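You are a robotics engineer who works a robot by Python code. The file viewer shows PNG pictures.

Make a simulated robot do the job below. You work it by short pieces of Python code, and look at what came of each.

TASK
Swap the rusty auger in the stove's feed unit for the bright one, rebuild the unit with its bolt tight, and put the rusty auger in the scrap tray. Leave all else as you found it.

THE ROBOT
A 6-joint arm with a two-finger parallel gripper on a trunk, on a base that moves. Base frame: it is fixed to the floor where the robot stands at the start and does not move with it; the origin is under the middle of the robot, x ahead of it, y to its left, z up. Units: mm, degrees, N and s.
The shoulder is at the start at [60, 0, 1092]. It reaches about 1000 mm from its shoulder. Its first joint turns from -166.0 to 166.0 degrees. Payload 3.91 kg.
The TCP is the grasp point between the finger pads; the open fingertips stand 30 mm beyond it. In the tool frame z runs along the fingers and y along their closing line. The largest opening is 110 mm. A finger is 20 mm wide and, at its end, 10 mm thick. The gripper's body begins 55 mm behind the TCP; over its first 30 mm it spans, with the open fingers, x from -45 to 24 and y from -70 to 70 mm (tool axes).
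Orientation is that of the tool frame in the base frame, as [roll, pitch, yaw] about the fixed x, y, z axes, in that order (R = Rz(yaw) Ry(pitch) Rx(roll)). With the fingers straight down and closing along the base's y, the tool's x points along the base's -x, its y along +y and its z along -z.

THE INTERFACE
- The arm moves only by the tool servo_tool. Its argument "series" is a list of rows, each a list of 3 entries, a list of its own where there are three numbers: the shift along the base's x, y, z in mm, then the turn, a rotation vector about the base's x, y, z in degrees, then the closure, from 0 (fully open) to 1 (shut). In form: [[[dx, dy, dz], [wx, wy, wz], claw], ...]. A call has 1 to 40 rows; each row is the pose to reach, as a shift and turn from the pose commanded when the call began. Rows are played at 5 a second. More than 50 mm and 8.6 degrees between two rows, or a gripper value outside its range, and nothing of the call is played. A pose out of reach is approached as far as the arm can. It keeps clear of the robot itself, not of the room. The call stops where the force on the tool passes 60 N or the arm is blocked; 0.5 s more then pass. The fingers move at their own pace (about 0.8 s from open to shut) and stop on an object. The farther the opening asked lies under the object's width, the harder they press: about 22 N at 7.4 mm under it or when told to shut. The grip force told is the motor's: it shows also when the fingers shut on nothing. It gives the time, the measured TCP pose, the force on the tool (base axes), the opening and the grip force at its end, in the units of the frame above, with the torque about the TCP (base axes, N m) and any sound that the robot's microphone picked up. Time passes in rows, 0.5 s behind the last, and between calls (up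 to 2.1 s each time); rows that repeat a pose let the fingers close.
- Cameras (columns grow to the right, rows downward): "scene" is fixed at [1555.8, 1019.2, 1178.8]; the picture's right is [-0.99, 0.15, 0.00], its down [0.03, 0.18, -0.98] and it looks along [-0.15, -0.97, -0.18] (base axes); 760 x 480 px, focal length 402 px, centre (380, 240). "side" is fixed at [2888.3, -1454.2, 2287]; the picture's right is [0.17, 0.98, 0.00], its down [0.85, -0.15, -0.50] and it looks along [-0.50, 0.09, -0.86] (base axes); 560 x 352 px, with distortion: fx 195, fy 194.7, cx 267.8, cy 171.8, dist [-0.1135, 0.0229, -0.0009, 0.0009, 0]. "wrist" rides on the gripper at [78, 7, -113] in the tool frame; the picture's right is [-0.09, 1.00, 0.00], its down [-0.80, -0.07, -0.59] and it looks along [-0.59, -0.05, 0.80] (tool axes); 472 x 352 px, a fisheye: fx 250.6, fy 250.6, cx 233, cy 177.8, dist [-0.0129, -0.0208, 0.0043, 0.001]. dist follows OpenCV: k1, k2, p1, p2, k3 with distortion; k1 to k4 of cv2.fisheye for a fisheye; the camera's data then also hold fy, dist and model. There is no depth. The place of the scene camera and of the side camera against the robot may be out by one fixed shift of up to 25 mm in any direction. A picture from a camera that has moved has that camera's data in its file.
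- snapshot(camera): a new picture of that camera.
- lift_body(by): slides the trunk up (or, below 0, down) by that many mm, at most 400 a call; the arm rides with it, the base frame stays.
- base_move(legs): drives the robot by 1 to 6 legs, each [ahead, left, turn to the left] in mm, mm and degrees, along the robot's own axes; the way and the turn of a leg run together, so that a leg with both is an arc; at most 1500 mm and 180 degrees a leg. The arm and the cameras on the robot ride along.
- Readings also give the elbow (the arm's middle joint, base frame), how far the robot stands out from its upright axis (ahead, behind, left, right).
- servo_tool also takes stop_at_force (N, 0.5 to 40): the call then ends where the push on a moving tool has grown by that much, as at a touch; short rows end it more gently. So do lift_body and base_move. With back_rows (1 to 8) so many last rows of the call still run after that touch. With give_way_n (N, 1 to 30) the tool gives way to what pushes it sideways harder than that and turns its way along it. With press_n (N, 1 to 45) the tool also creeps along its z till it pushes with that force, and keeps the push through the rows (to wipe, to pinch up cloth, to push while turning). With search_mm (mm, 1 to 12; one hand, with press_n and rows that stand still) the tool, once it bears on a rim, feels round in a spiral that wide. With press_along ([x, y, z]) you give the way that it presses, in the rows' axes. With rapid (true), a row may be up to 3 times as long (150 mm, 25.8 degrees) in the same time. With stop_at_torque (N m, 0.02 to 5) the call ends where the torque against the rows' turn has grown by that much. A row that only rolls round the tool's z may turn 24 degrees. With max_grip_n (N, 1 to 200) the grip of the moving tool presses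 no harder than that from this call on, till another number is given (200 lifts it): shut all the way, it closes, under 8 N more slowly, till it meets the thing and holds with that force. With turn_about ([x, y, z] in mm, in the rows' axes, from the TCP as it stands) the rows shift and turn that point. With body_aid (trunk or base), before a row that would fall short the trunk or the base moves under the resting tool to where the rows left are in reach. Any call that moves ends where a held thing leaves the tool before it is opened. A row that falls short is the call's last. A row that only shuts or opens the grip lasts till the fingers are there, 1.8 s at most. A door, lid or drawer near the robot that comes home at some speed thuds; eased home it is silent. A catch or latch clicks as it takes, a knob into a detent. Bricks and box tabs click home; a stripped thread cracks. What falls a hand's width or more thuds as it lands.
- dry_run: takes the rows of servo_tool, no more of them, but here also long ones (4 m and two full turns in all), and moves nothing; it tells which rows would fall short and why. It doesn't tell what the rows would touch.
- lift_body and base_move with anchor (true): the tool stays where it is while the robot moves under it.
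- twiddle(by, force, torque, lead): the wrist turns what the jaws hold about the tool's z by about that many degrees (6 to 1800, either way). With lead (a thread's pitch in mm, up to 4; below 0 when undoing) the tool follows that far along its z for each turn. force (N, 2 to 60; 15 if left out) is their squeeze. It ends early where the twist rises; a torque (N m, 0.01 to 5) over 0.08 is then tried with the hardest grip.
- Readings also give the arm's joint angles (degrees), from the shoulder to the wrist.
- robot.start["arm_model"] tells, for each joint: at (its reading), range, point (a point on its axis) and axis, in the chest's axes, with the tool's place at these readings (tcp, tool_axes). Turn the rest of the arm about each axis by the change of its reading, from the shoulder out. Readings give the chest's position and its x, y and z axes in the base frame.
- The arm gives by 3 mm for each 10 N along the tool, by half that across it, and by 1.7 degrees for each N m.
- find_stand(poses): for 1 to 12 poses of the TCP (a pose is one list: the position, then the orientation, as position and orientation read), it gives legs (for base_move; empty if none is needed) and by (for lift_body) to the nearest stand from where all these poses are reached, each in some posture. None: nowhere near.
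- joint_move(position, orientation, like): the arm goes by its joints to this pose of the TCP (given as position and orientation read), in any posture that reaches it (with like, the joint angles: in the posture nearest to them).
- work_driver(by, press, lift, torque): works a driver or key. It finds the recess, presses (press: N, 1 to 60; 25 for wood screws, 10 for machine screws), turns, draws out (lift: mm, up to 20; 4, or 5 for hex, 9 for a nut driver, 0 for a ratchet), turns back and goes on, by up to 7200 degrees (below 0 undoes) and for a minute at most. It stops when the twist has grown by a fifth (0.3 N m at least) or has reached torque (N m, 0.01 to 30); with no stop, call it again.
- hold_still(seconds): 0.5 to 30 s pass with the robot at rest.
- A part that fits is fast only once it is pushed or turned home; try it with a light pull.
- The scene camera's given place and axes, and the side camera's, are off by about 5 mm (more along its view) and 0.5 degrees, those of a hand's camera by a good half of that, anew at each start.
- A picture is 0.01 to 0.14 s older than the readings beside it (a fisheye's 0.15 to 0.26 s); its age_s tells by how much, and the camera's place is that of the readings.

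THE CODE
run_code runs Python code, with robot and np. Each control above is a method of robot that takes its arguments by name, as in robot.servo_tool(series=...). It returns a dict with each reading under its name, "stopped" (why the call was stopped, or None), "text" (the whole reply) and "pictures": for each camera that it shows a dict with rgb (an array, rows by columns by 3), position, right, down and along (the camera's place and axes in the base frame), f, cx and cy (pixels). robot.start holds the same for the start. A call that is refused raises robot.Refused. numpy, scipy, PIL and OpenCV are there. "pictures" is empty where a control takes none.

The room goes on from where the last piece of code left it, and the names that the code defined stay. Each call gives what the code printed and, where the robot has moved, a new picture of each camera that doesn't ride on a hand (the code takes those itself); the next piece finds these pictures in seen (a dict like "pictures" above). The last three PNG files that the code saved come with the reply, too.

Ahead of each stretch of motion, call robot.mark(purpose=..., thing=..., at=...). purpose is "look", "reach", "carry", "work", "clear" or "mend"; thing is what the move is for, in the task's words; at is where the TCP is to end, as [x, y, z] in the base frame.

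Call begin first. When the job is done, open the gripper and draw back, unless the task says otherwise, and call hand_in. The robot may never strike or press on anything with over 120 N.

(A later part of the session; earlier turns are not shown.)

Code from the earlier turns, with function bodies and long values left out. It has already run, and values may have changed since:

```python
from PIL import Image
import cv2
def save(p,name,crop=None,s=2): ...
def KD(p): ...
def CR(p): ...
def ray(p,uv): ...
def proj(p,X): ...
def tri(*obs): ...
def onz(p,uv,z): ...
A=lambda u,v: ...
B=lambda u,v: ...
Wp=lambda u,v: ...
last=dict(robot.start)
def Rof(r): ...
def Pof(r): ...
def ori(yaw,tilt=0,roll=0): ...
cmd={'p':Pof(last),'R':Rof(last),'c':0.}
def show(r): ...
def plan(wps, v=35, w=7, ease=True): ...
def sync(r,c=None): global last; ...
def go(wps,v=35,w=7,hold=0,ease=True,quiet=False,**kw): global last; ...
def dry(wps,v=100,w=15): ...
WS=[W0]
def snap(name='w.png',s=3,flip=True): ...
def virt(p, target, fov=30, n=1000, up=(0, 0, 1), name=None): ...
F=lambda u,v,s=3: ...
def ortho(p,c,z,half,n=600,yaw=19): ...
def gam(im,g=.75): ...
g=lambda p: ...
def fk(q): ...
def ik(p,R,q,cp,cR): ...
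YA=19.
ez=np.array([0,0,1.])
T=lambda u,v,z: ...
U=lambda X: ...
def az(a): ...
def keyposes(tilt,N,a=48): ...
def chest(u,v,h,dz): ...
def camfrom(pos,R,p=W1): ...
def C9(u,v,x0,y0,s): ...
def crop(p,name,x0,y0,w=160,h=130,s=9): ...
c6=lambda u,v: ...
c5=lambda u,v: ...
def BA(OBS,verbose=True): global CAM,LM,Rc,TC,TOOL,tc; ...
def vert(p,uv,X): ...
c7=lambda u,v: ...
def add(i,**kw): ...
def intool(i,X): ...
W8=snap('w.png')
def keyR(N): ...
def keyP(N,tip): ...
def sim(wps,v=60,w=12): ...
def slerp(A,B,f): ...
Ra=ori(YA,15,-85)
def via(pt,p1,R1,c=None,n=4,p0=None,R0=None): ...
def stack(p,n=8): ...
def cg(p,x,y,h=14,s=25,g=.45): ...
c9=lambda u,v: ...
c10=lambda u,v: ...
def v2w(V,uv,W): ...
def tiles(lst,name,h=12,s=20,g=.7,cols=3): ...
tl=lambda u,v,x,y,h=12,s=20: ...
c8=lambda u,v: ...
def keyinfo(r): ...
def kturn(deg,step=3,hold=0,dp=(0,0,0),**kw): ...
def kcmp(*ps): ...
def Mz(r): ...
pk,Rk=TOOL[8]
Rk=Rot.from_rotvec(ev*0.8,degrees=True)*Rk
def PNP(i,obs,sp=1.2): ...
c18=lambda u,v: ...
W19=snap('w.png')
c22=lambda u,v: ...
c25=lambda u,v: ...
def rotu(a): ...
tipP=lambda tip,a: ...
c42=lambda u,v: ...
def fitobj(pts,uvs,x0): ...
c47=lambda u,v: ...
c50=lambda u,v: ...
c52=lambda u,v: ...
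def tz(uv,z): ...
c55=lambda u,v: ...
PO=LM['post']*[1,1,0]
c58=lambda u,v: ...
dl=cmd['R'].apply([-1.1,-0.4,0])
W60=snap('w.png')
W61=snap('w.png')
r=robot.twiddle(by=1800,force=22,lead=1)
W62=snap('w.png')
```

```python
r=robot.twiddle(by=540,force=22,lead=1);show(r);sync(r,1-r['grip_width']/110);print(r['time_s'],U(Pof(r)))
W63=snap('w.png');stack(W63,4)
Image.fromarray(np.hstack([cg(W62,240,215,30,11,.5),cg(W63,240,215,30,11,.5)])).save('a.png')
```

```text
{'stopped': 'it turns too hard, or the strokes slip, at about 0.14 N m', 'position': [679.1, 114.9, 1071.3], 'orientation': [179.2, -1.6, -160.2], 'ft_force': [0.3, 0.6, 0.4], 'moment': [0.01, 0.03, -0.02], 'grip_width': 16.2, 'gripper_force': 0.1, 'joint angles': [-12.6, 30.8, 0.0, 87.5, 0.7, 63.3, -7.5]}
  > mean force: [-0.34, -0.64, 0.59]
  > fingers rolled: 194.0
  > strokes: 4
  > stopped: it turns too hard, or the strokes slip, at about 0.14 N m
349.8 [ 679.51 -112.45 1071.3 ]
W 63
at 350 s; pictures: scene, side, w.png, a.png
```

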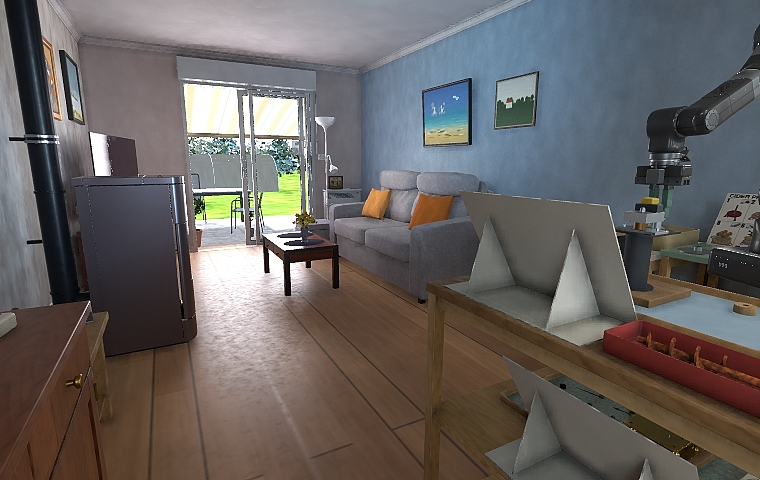

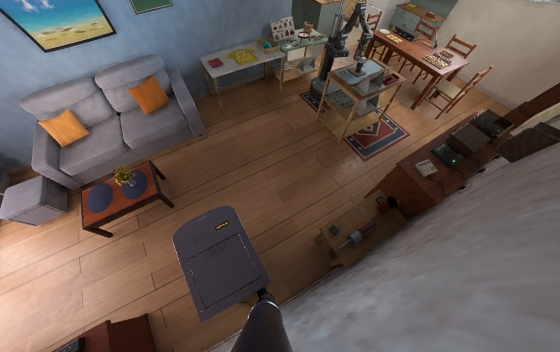

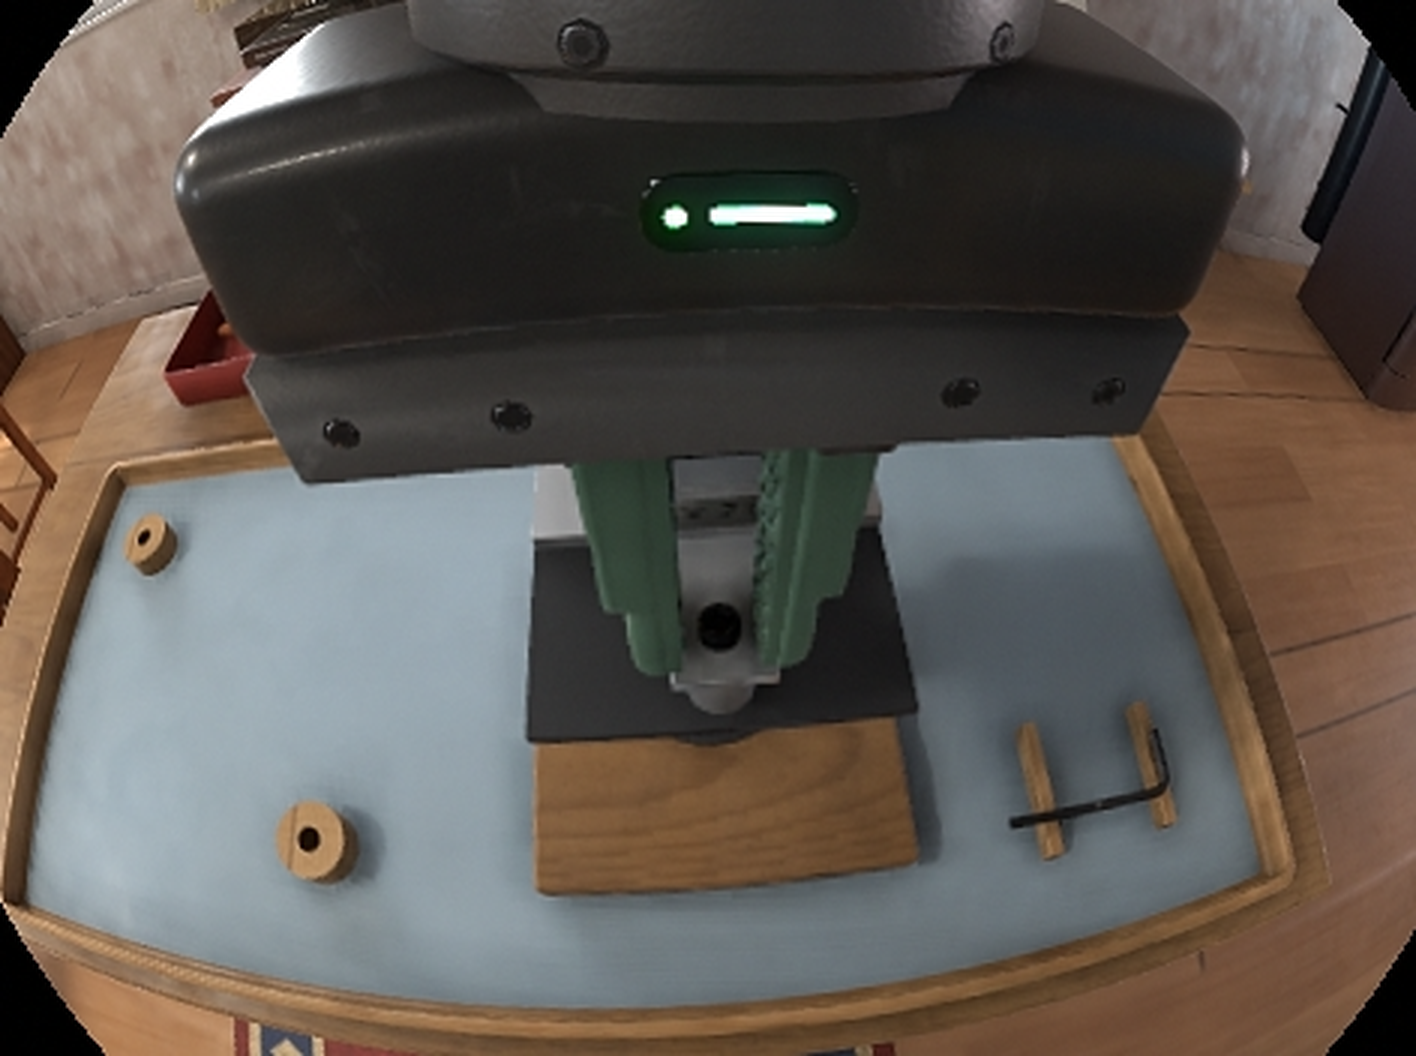

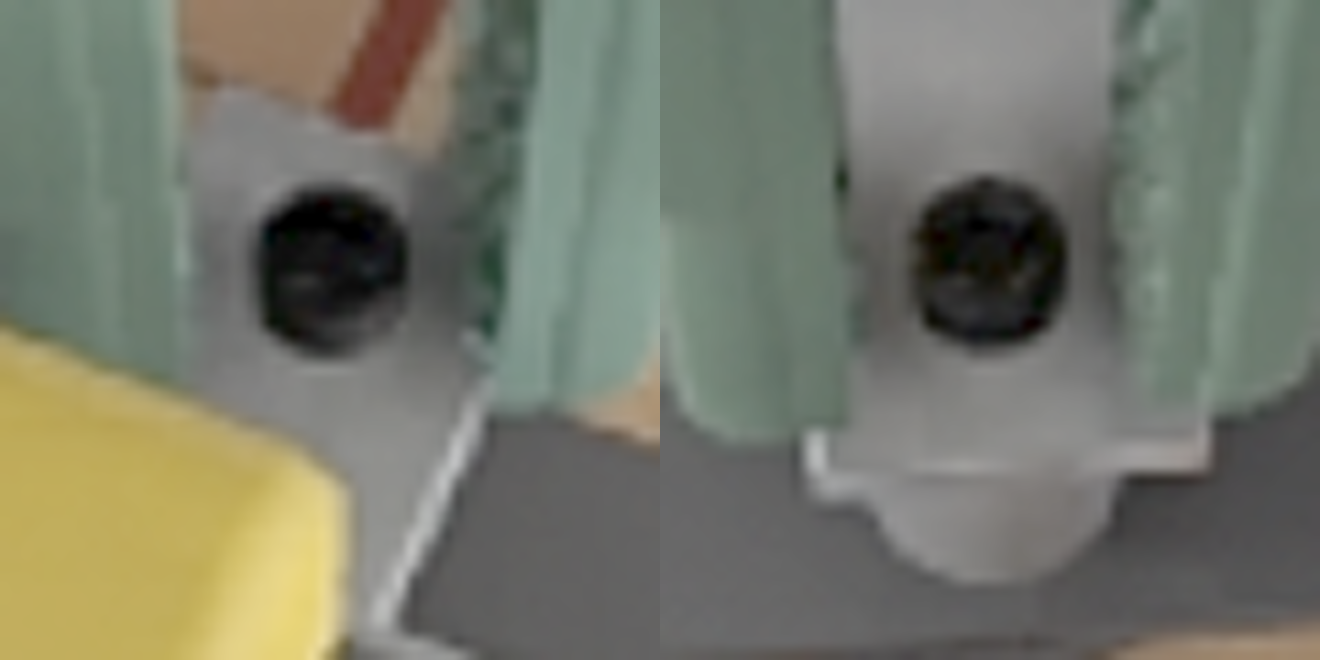

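```python
robot.mark(purpose='reach',thing='hex key',at=list(pk))
zt=Rk.apply([0,0,1])
r=go([(cmd['p']+22*ez,None,None),(T(628,-190,1105),ori(YA,4,-28),0.8),(T(610,-265,1000),ori(YA,12,-65),None),(pk-50*zt,slerp(Rk,Ra,.15),None),(pk-22*zt,Rk,0.88)],v=35,w=7.5)
W64=snap('w.png');W64=snap('w.png');crop(W64,'a.png',170,150,160,160,8)
```

```text
{'stopped': None, 'position': [694.8, -63.0, 899.7], 'orientation': [-152.8, 0.6, -70.9], 'ft_force': [-0.5, -0.3, -0.7], 'moment': [-0.01, 0.01, 0.01], 'grip_width': 12.8, 'gripper_force': 0.0, 'joint angles': [17.3, 47.1, 0.0, 94.7, 46.7, 22.4, -167.4]}
  > joints allow a turn about the tool's z of: [340.0, 0.0]
W 64
W 65
at 354 s; pictures: scene, side, w.png, a.png
```

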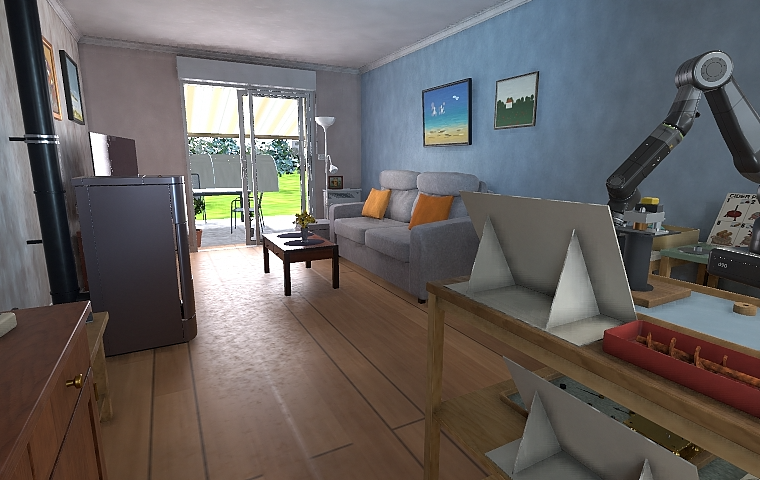

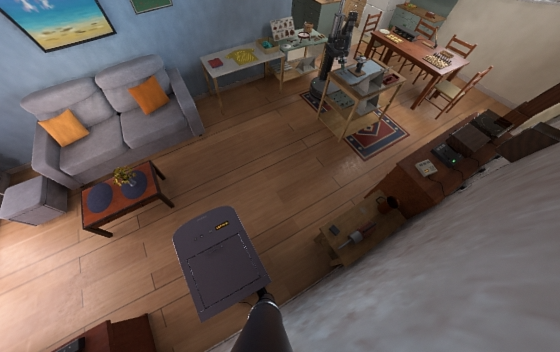

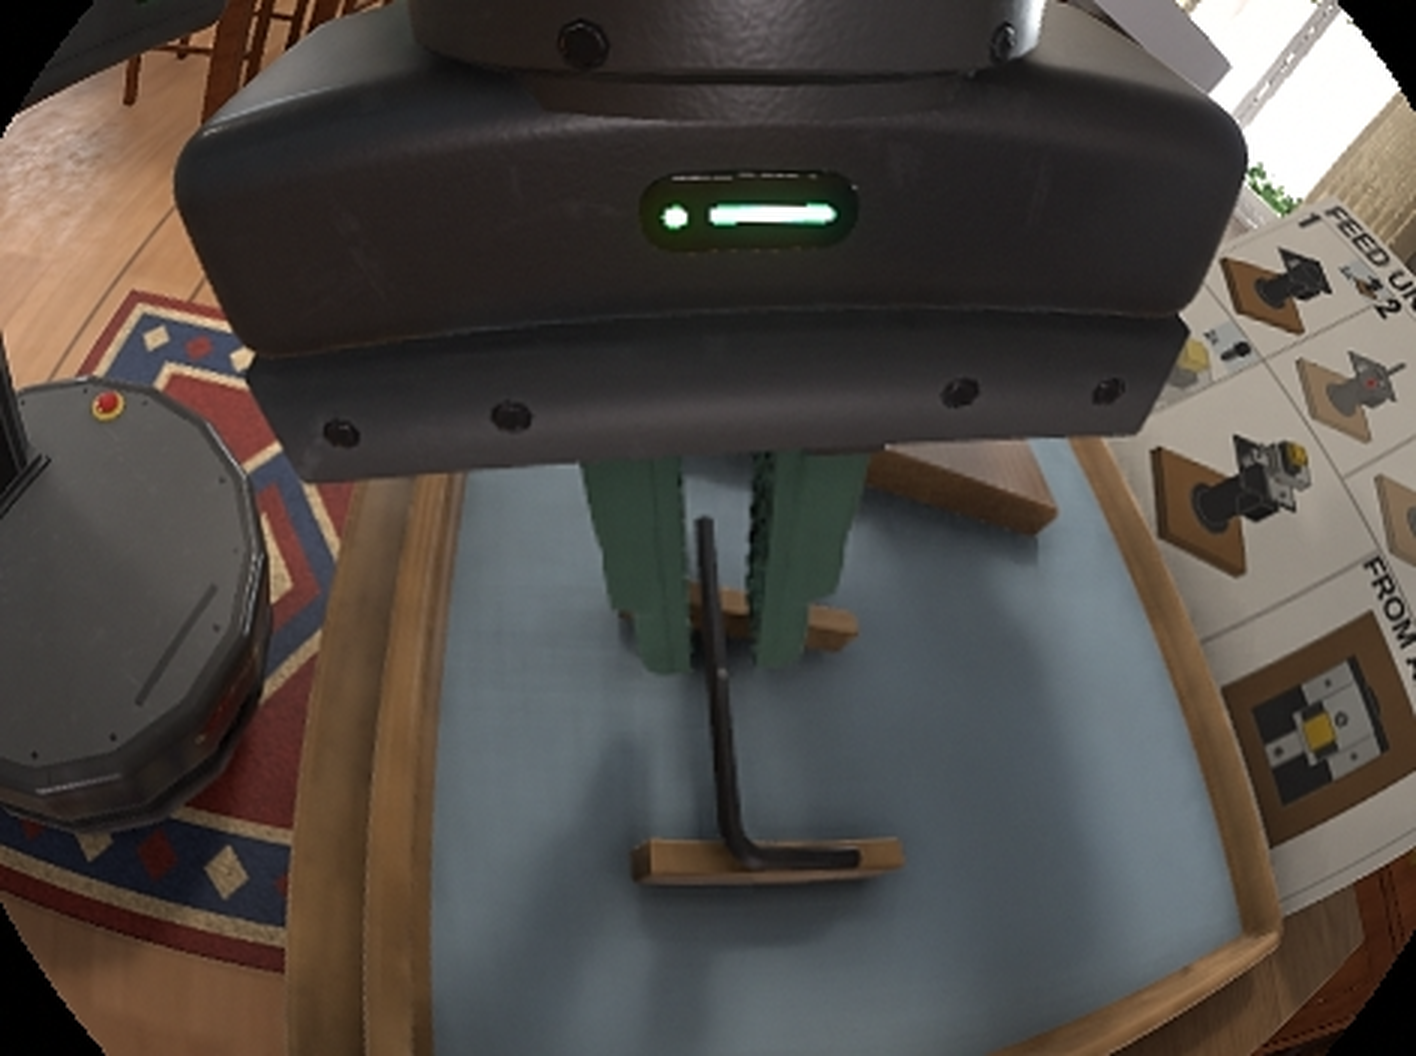

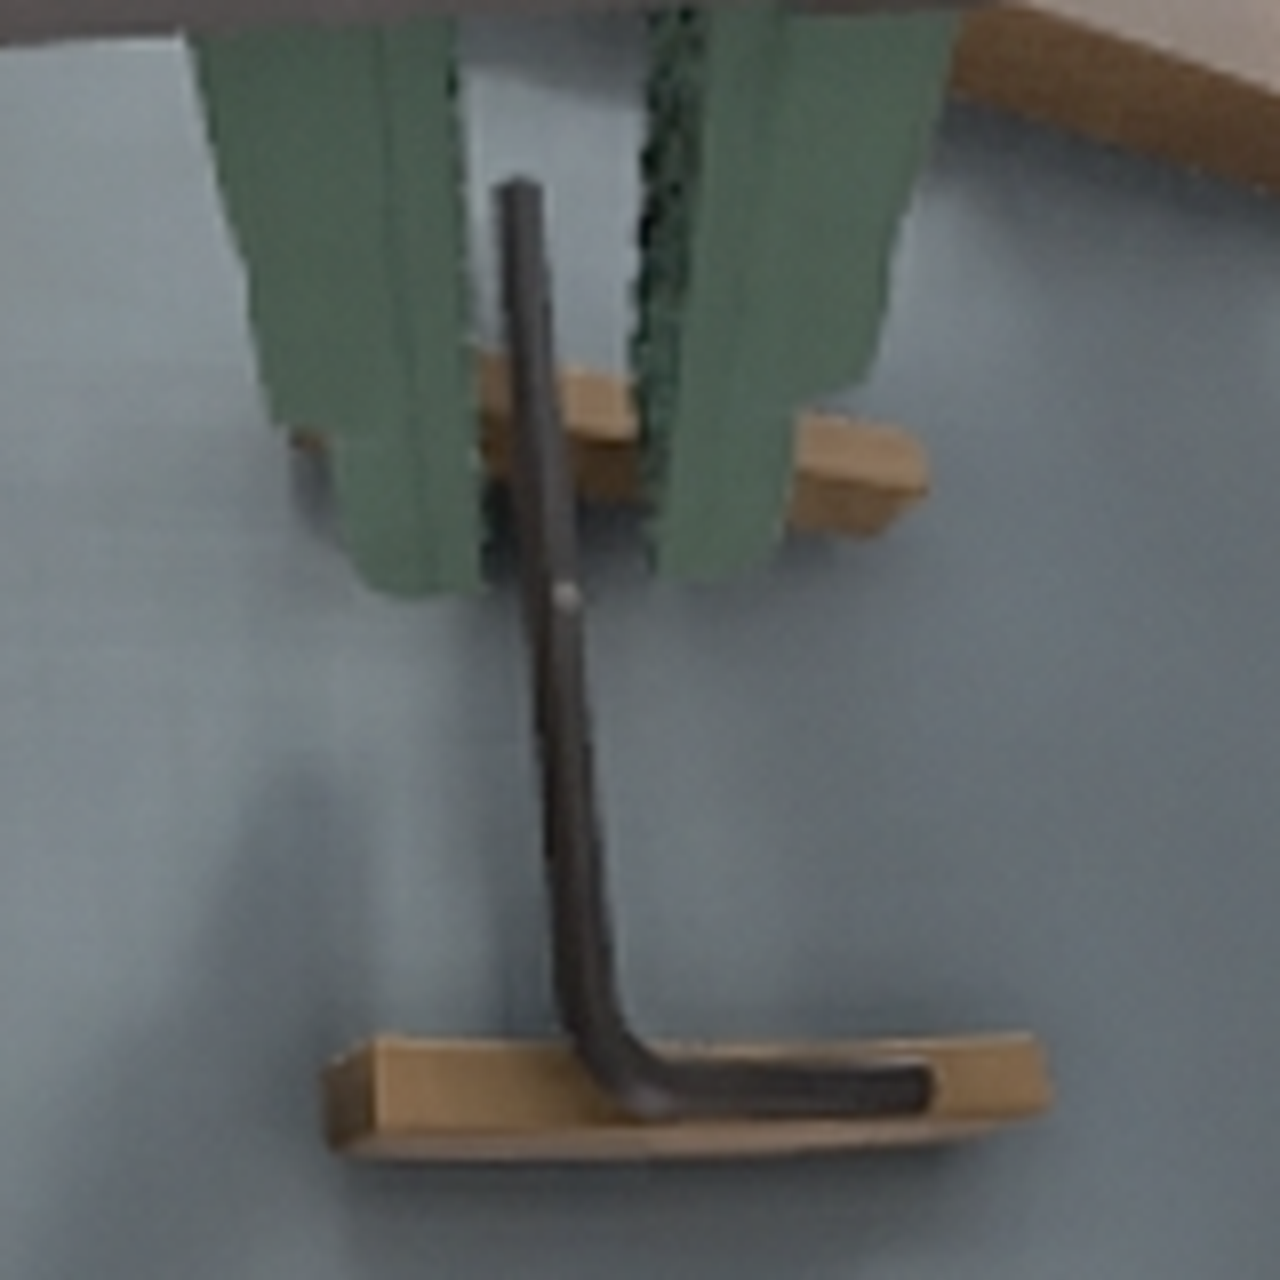

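```python
PNP(65,dict(rR_nl=c8(374,1037),rR_nr=c8(376,1129),rR_fl=c8(1040,1033),rR_fr=c8(1056,1104),rL_fr=c8(933,485),bFR=F(1058,511),matFR=F(1244,931)))
km=onz(CAM[65],c8(566,597),LM['kmark'][2]);t=intool(65,km);t0=intool(8,LM['kmark']);print(t,t0)
dl=TOOL[65][1].apply(t-t0);Rn=(Rk*TOOL[65][1].inv())*cmd['R']
r=go([(cmd['p']+dl,Rn,None)],v=3,ease=False,stop_at_force=3.5)
r=go([(cmd['p']+(0.5*ez if r['stopped'] else 0),None,1)],ease=False)
W66=snap('w.png');stack(W66,3);kcmp(W8,W66)
```

```text
pnp [-0.76 -1.67 -0.2  -0.01  0.   -0.12] [ 0.39 -0.03 -0.09  0.04 -0.26 -0.19  0.16  0.19 -0.01  0.18 -0.19 -0.32 -0.11 -0.27]
[ 5.14 -0.3  41.71] [ 3.42 -0.62 20.97]
{'stopped': None, 'position': [702.0, -64.7, 881.1], 'orientation': [-152.4, 0.2, -71.0], 'ft_force': [0.1, -0.2, -0.3], 'moment': [0.03, 0.01, 0.03], 'grip_width': 12.8, 'gripper_force': 0.1, 'joint angles': [17.4, 50.0, 0.0, 93.1, 49.9, 21.4, -171.0]}
  > joints allow a turn about the tool's z of: [340.0, 0.0]
{'stopped': None, 'position': [702.1, -64.5, 881.4], 'orientation': [-152.4, 0.2, -71.0], 'ft_force': [0.7, 0.1, 0.7], 'moment': [-0.08, -0.04, 0.01], 'grip_width': 4.5, 'gripper_force': 21.9, 'joint angles': [17.5, 50.0, 0.0, 93.1, 49.9, 21.4, -171.0]}
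  > mean force: [-0.11, 0.11, 0.22]
  > joints allow a turn about the tool's z of: [340.0, 0.0]
W 66
at 357 s; pictures: scene, side, w.png, a.png
```

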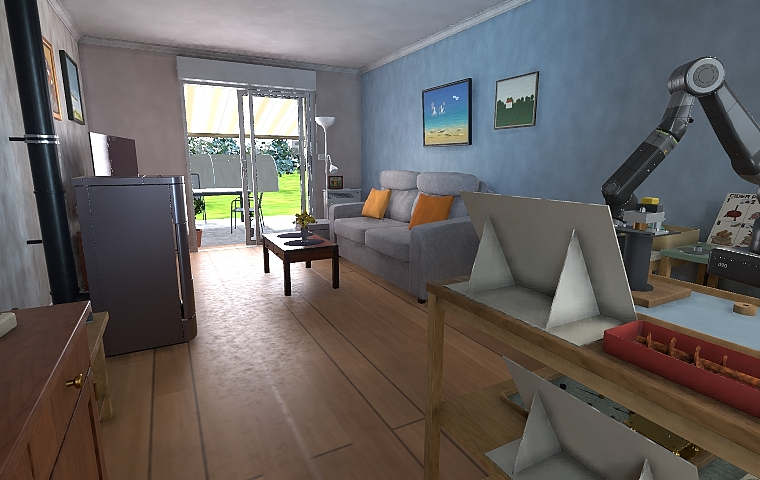

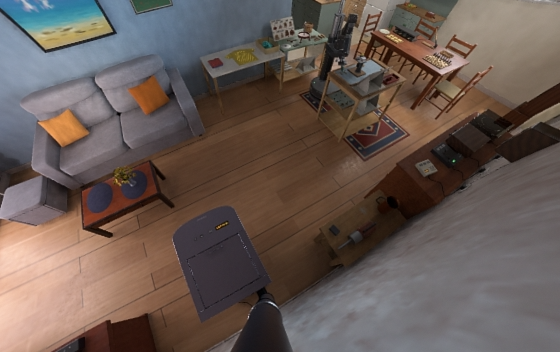

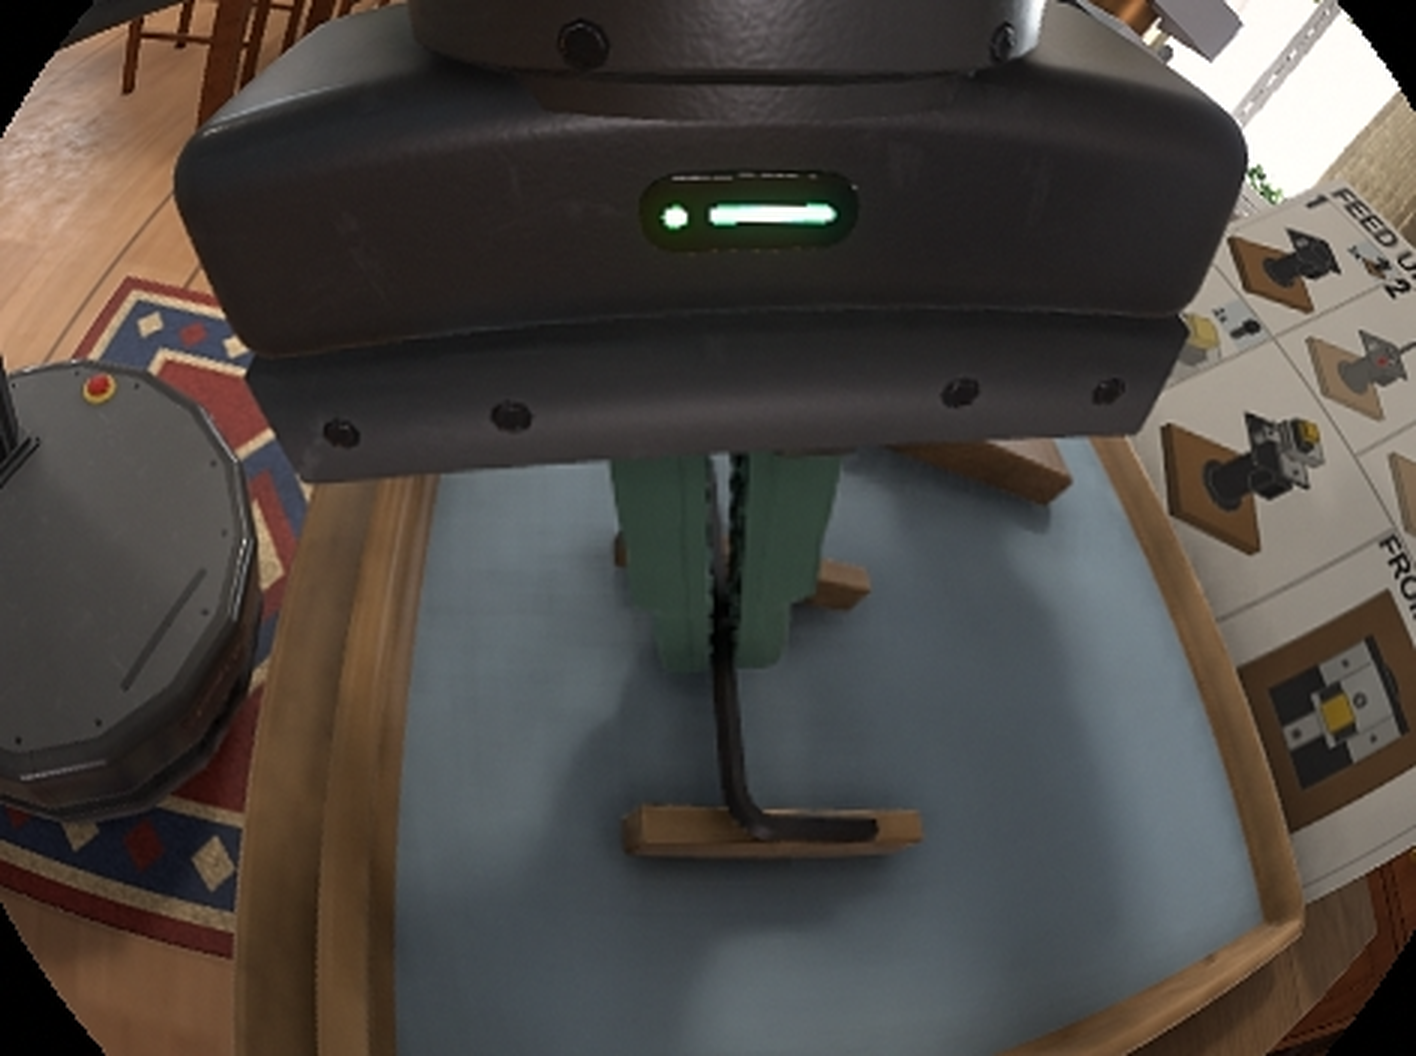

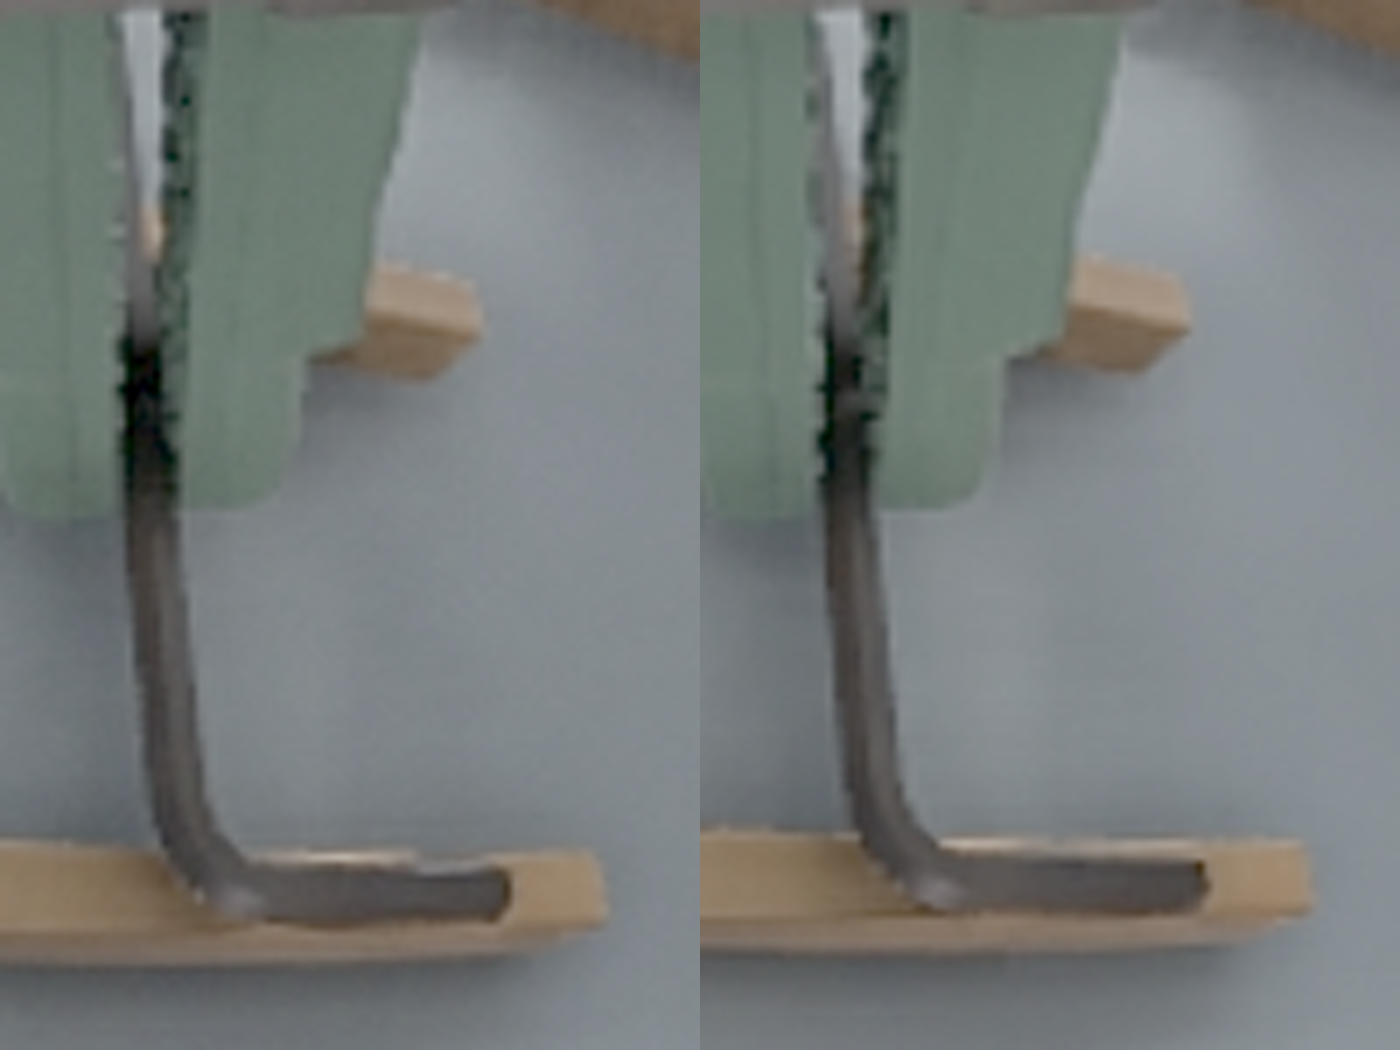

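```python
PNP(66,{});KEY3=(TOOL[66][0].copy(),TOOL[66][1])
KT=np.array([47.6,-29.3,38.9]);bolt=LM['bolt'].copy()
p3,R3=keyP(122,bolt+10*ez)
robot.mark(purpose='carry',thing='hex key to the bolt',at=list(keyP(122,bolt)[0]))
wc=[(cmd['p']+22*ez,slerp(cmd['R'],Ra,.12),None),(T(615,-275,1010),Ra,None),(T(615,-200,1110),slerp(R3,Ra,.7),None),(T(622,-133,1125),slerp(R3,Ra,.25),None),(p3,R3,None)]
r=go(wc,v=35,w=6.5);keyinfo(r)
W67=snap('w.png');W67=snap('w.png');stack(W67,4);crop(W67,'a.png',250,215,160,130,9)
```

```text
{'stopped': None, 'position': [632.7, 91.0, 1100.3], 'orientation': [119.4, 0.2, 50.7], 'ft_force': [0.3, 0.4, 0.4], 'moment': [-0.01, 0.01, 0.03], 'grip_width': 4.5, 'gripper_force': 22.2, 'joint angles': [-22.6, 23.7, 0.0, 127.7, -99.1, 51.2, -123.0]}
  > joints allow a turn about the tool's z of: [290.0, -40.0]
N 121.7 tip [ 678.47 -111.61 1055.51] F(N,L,z) [ 0.02 -0.5   0.4 ] M@tip [ 0.06 -0.01  0.02] w 4.5 None
W 67
W 68
at 364 s; pictures: scene, side, w.png, a.png
```

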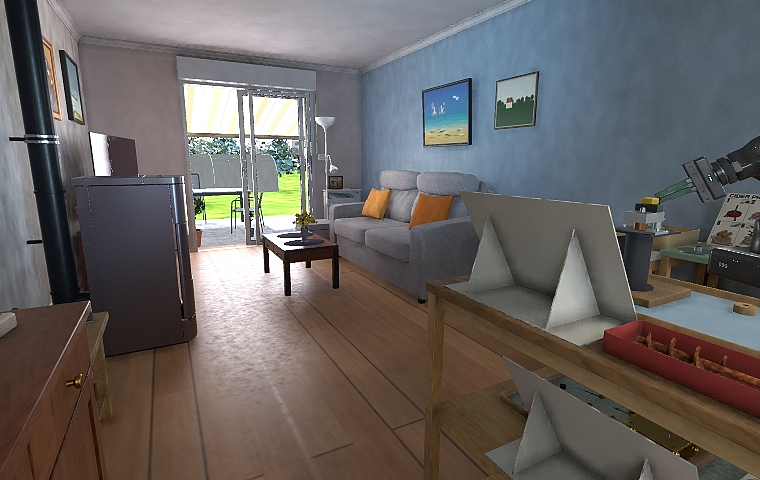

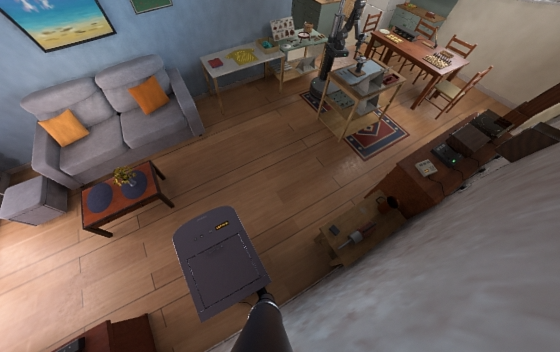

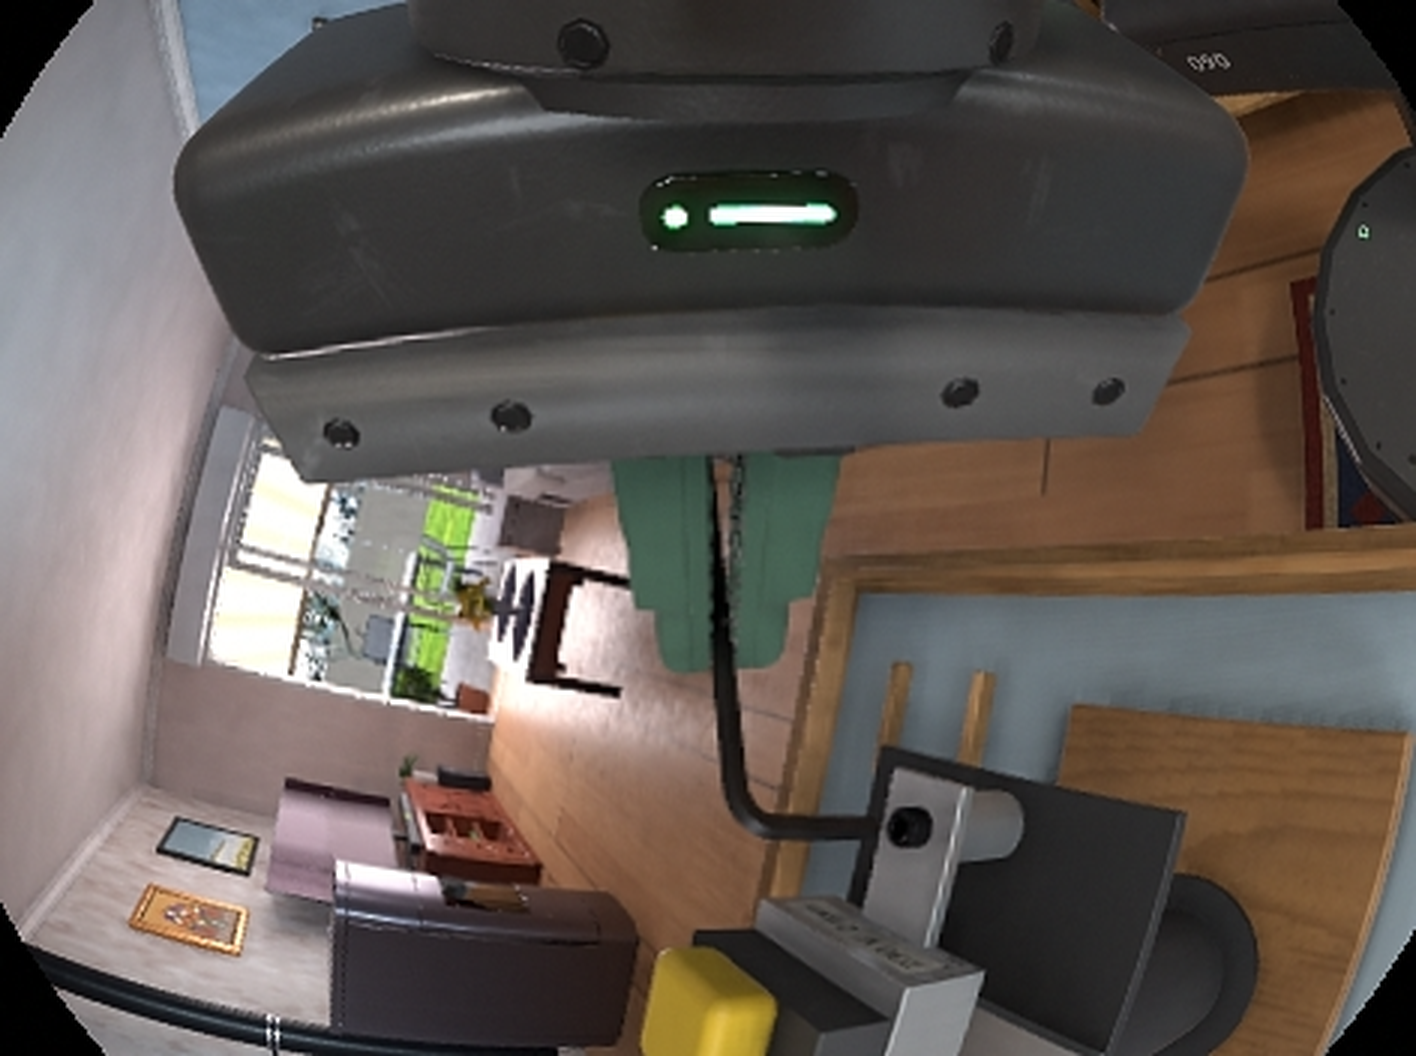

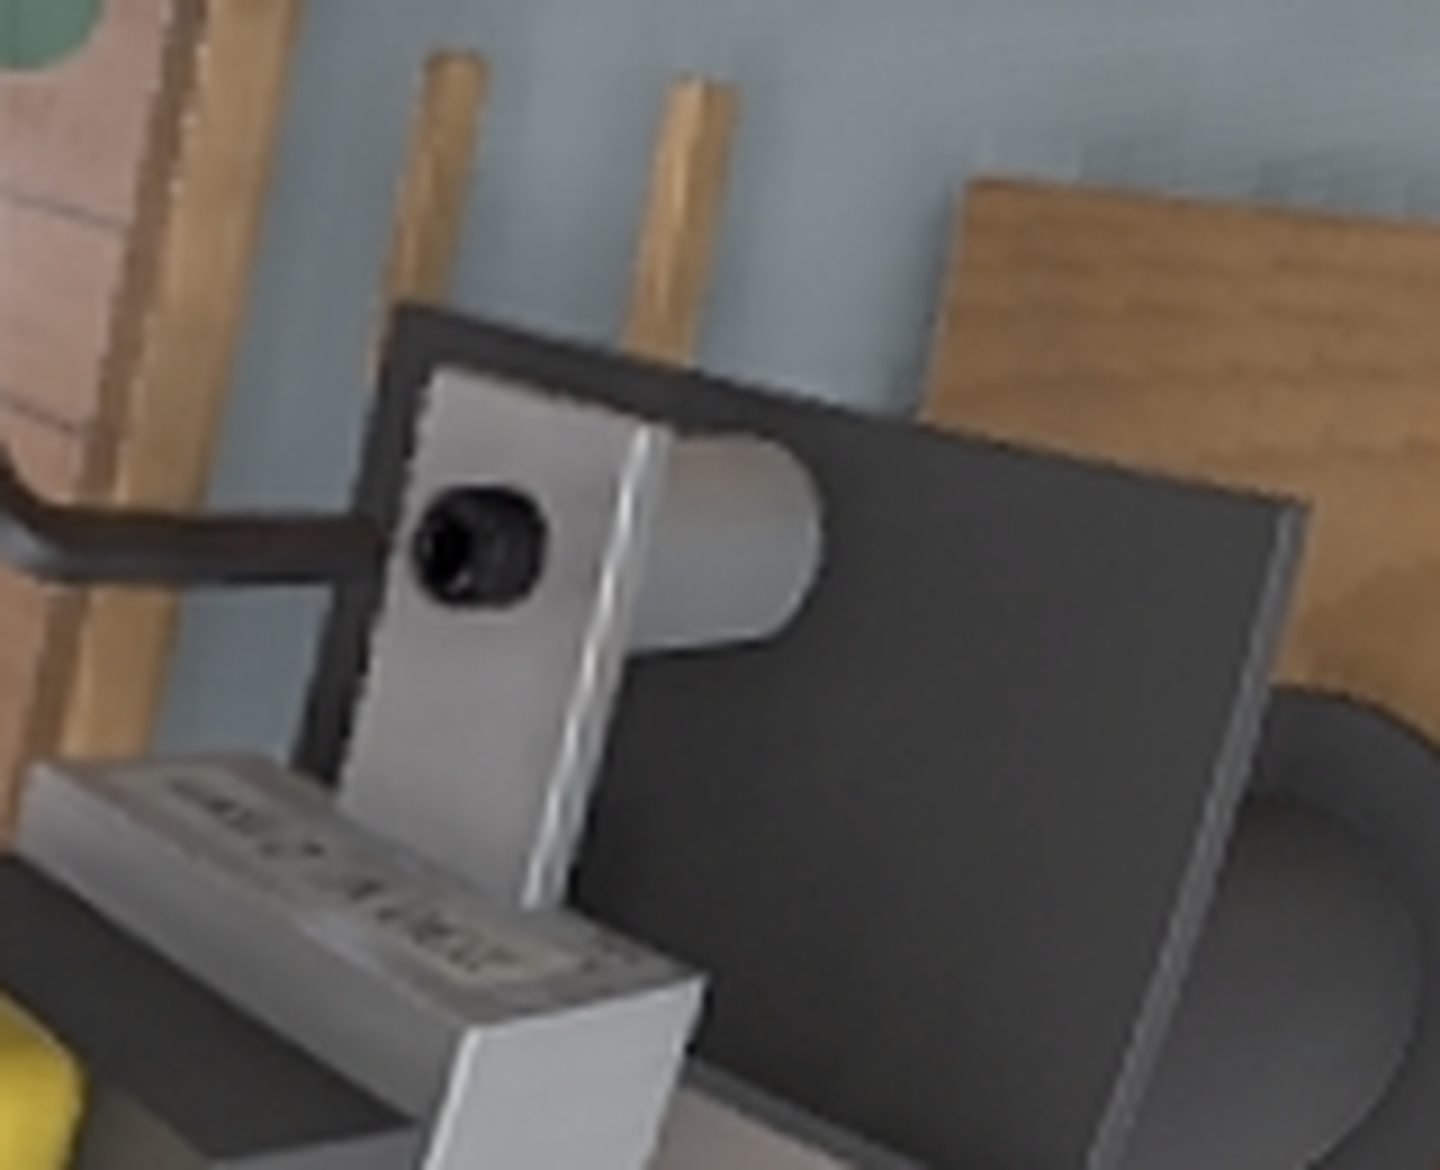

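```python
print(cmd)
print(last['text'])
print(keyinfo(last))
```

```text
{'p': array([ 632.8 ,   90.58, 1099.9 ]), 'R': Rotation.from_matrix(array([[ 0.63,  0.38,  0.68],
                            [ 0.78, -0.31, -0.55],
                            [-0.  ,  0.87, -0.49]])), 'c': 1}
time_s: 363.7
position: [632.7, 91.0, 1100.3]
orientation: [119.4, 0.2, 50.7]
ft_force: [0.3, 0.4, 0.4]
moment: [-0.01, 0.01, 0.03]
grip_width: 4.5
gripper_force: 22.2
joint angles: [-22.6, 23.7, 0.0, 127.7, -99.1, 51.2, -123.0]
elbow: [325.0, 124.5, 1504.5]
joints allow a turn about the tool's z of: [290.0, -40.0]
trunk travel left (down, up): [-507.0, 33.0]
robot x, y, heading: [150.3, 75.8, 0.3]
stands out: [513.0, 280.0, 280.0, 280.0]
chest position: [151.4, 75.4, 1097.1]
chest axes: [[1.0, 0.001, -0.0005], [-0.001, 1.0, -0.0003], [0.0005, 0.0003, 1.0]]
N 121.7 tip [ 678.47 -111.61 1055.51] F(N,L,z) [ 0.02 -0.5   0.4 ] M@tip [ 0.06 -0.01  0.02] w 4.5 None
None
at 364 s; pictures: none, as the robot has not moved
```

```python
robot.mark(purpose="carry",thing="hex key into the bolt's socket",at=[float(x) for x in cmd['p']-15*ez])
r=go([(cmd['p']-15.5*ez,None,None)],v=1.5,ease=False,stop_at_force=3)
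keyinfo(r)
p=snap('w.png'); kcmp(W67,p)
```

```text
{'stopped': "stopped in row 10: the force on the tool changed by as much as was asked; the commanded pose now lies on the row's line, as far along as the tool got", 'position': [631.5, 90.8, 1089.2], 'orientation': [119.4, 0.0, 50.6], 'ft_force': [-0.4, 0.3, 0.0], 'moment': [0.0, 0.01, -0.01], 'grip_width': 4.5, 'gripper_force': 21.9, 'joint angles': [-22.2, 25.4, 0.0, 128.4, -101.5, 51.5, -119.8]}
  > joints allow a turn about the tool's z of: [290.0, -50.0]
  > stopped in row 10: the force on the tool changed by as much as was asked; the commanded pose now lies on the row's line, as far along as the tool got
N 121.6 tip [ 677.42 -111.42 1044.58] F(N,L,z) [0.5  0.02 0.  ] M@tip [ 0.01  0.01 -0.03] w 4.5 stopped in row 10: the force on the tool changed by as much as was asked; the commanded pose now lies on the row's line, as far along as the tool got
W 69
at 366 s; pictures: scene, side, w.png, a.png
```

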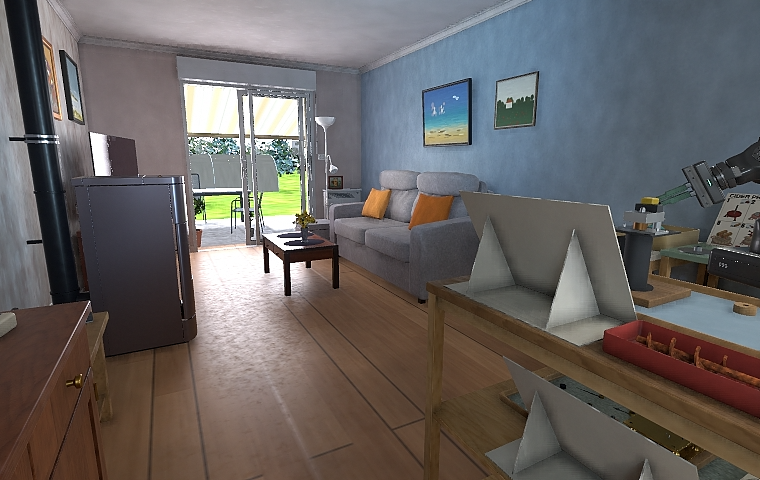

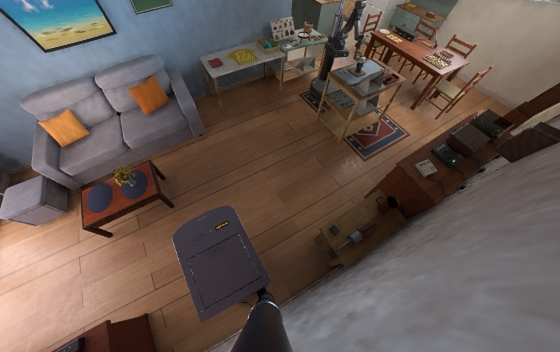

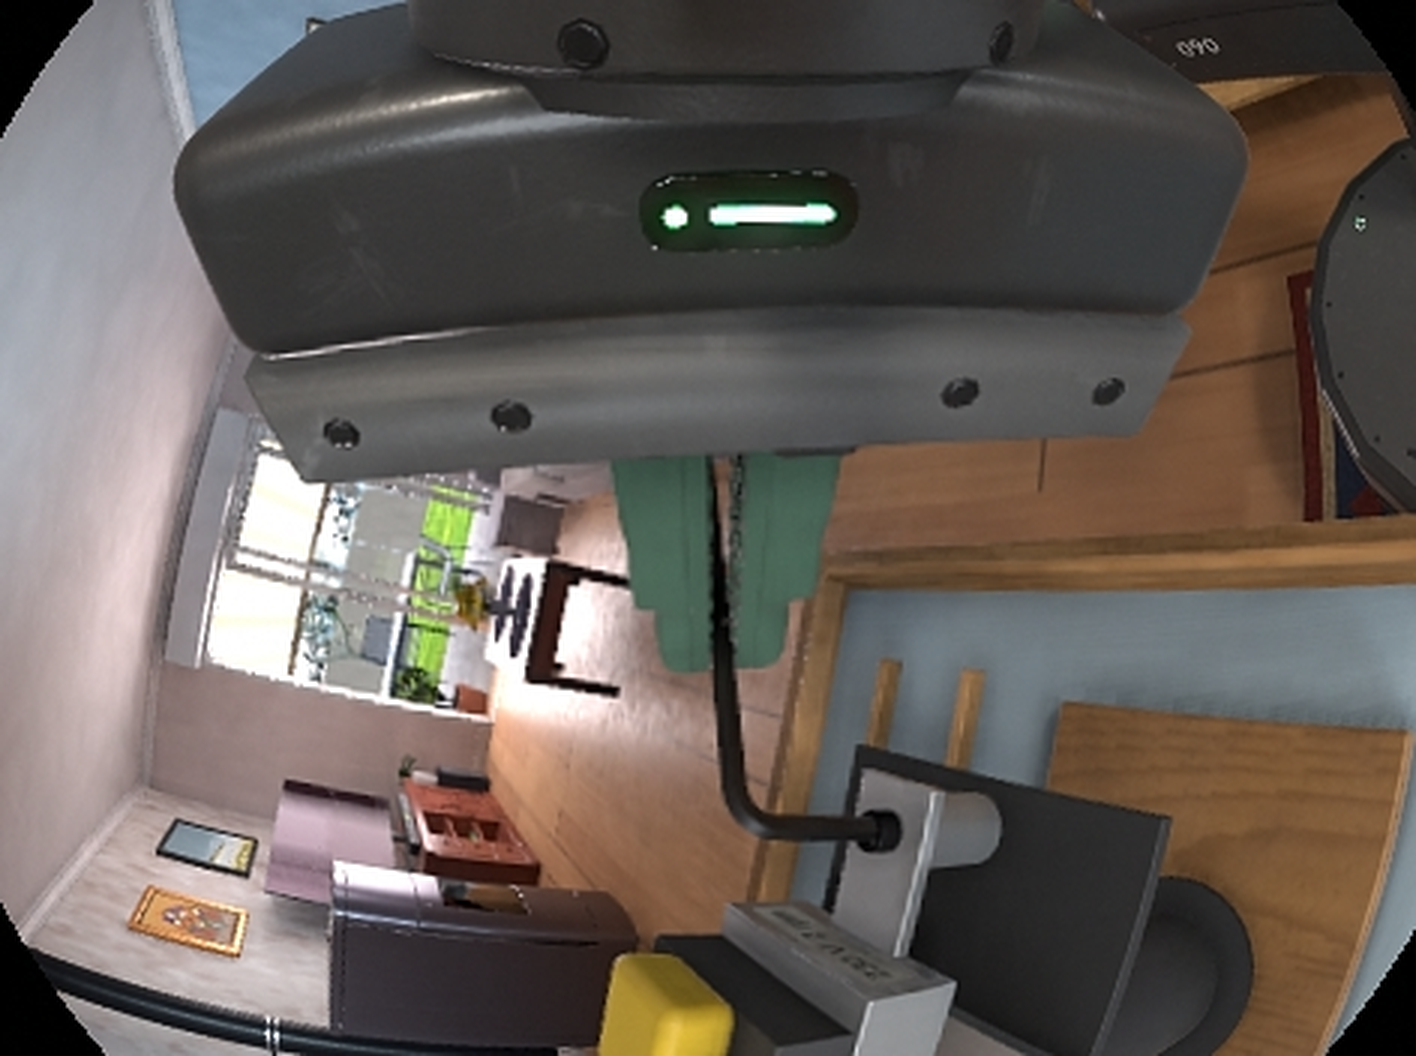

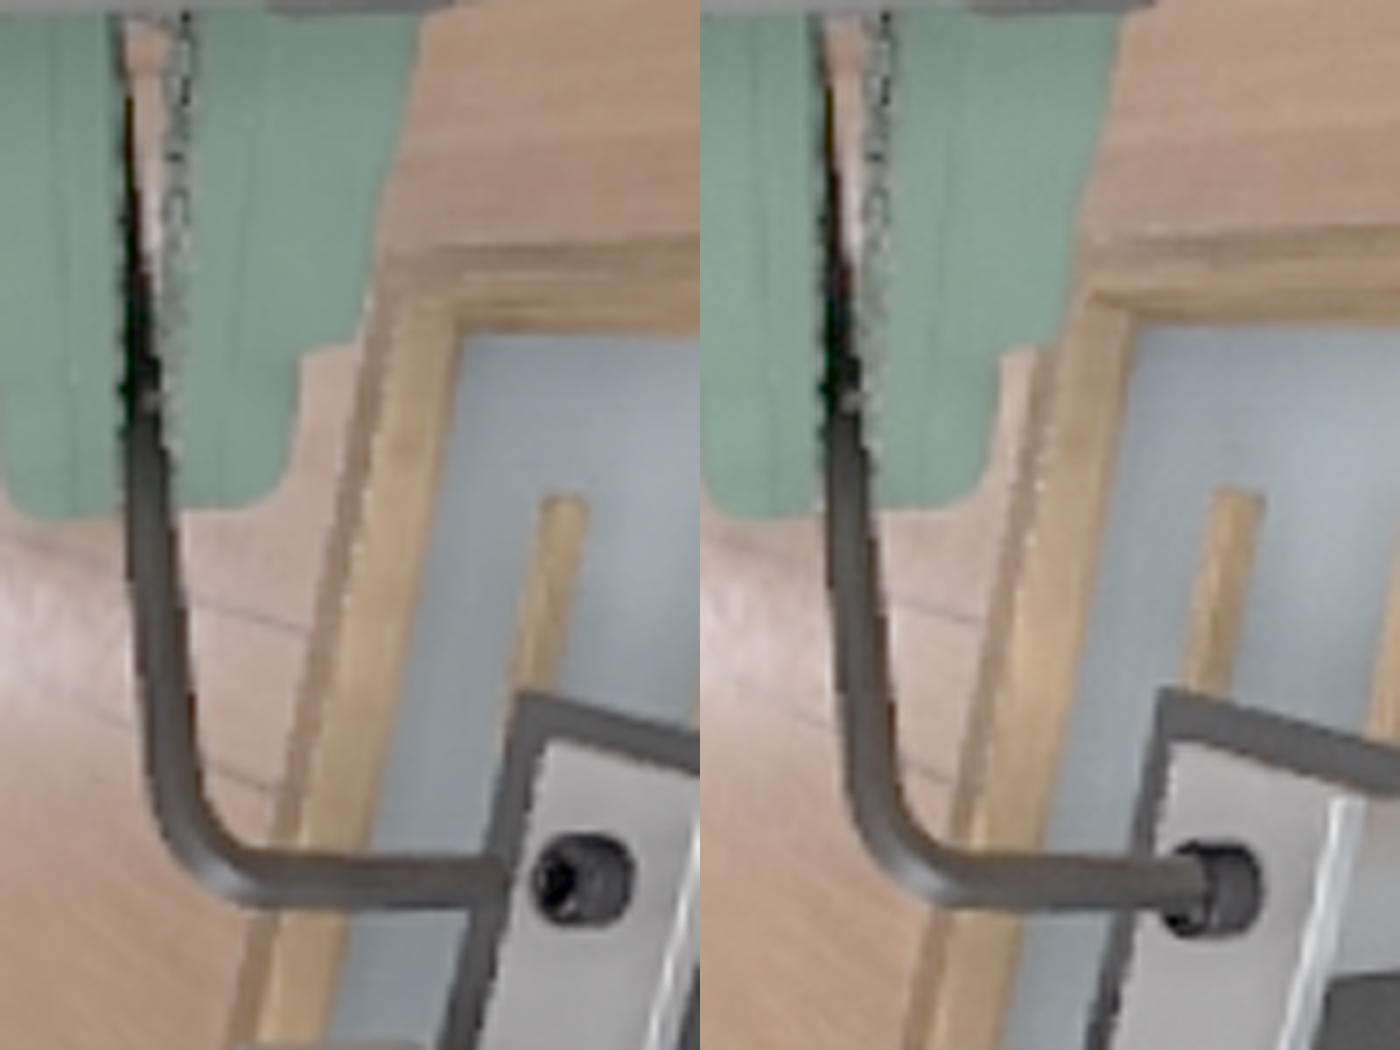

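```python
def kz(*ps,s=20): Image.fromarray(np.hstack([cv2.resize(gam(p['rgb'][::-1,::-1][260:295,275:315],.45),None,fx=s,fy=s,interpolation=cv2.INTER_CUBIC) for p in ps])).save('a.png')
kz(W67,WS[69]); print(U(cmd['p']+cmd['R'].apply(KT)), U(az(211.7)))
```

```text
[ 677.42 -111.42 1044.58] [-0.85 -0.53  0.  ]
at 366 s; pictures: a.png
```

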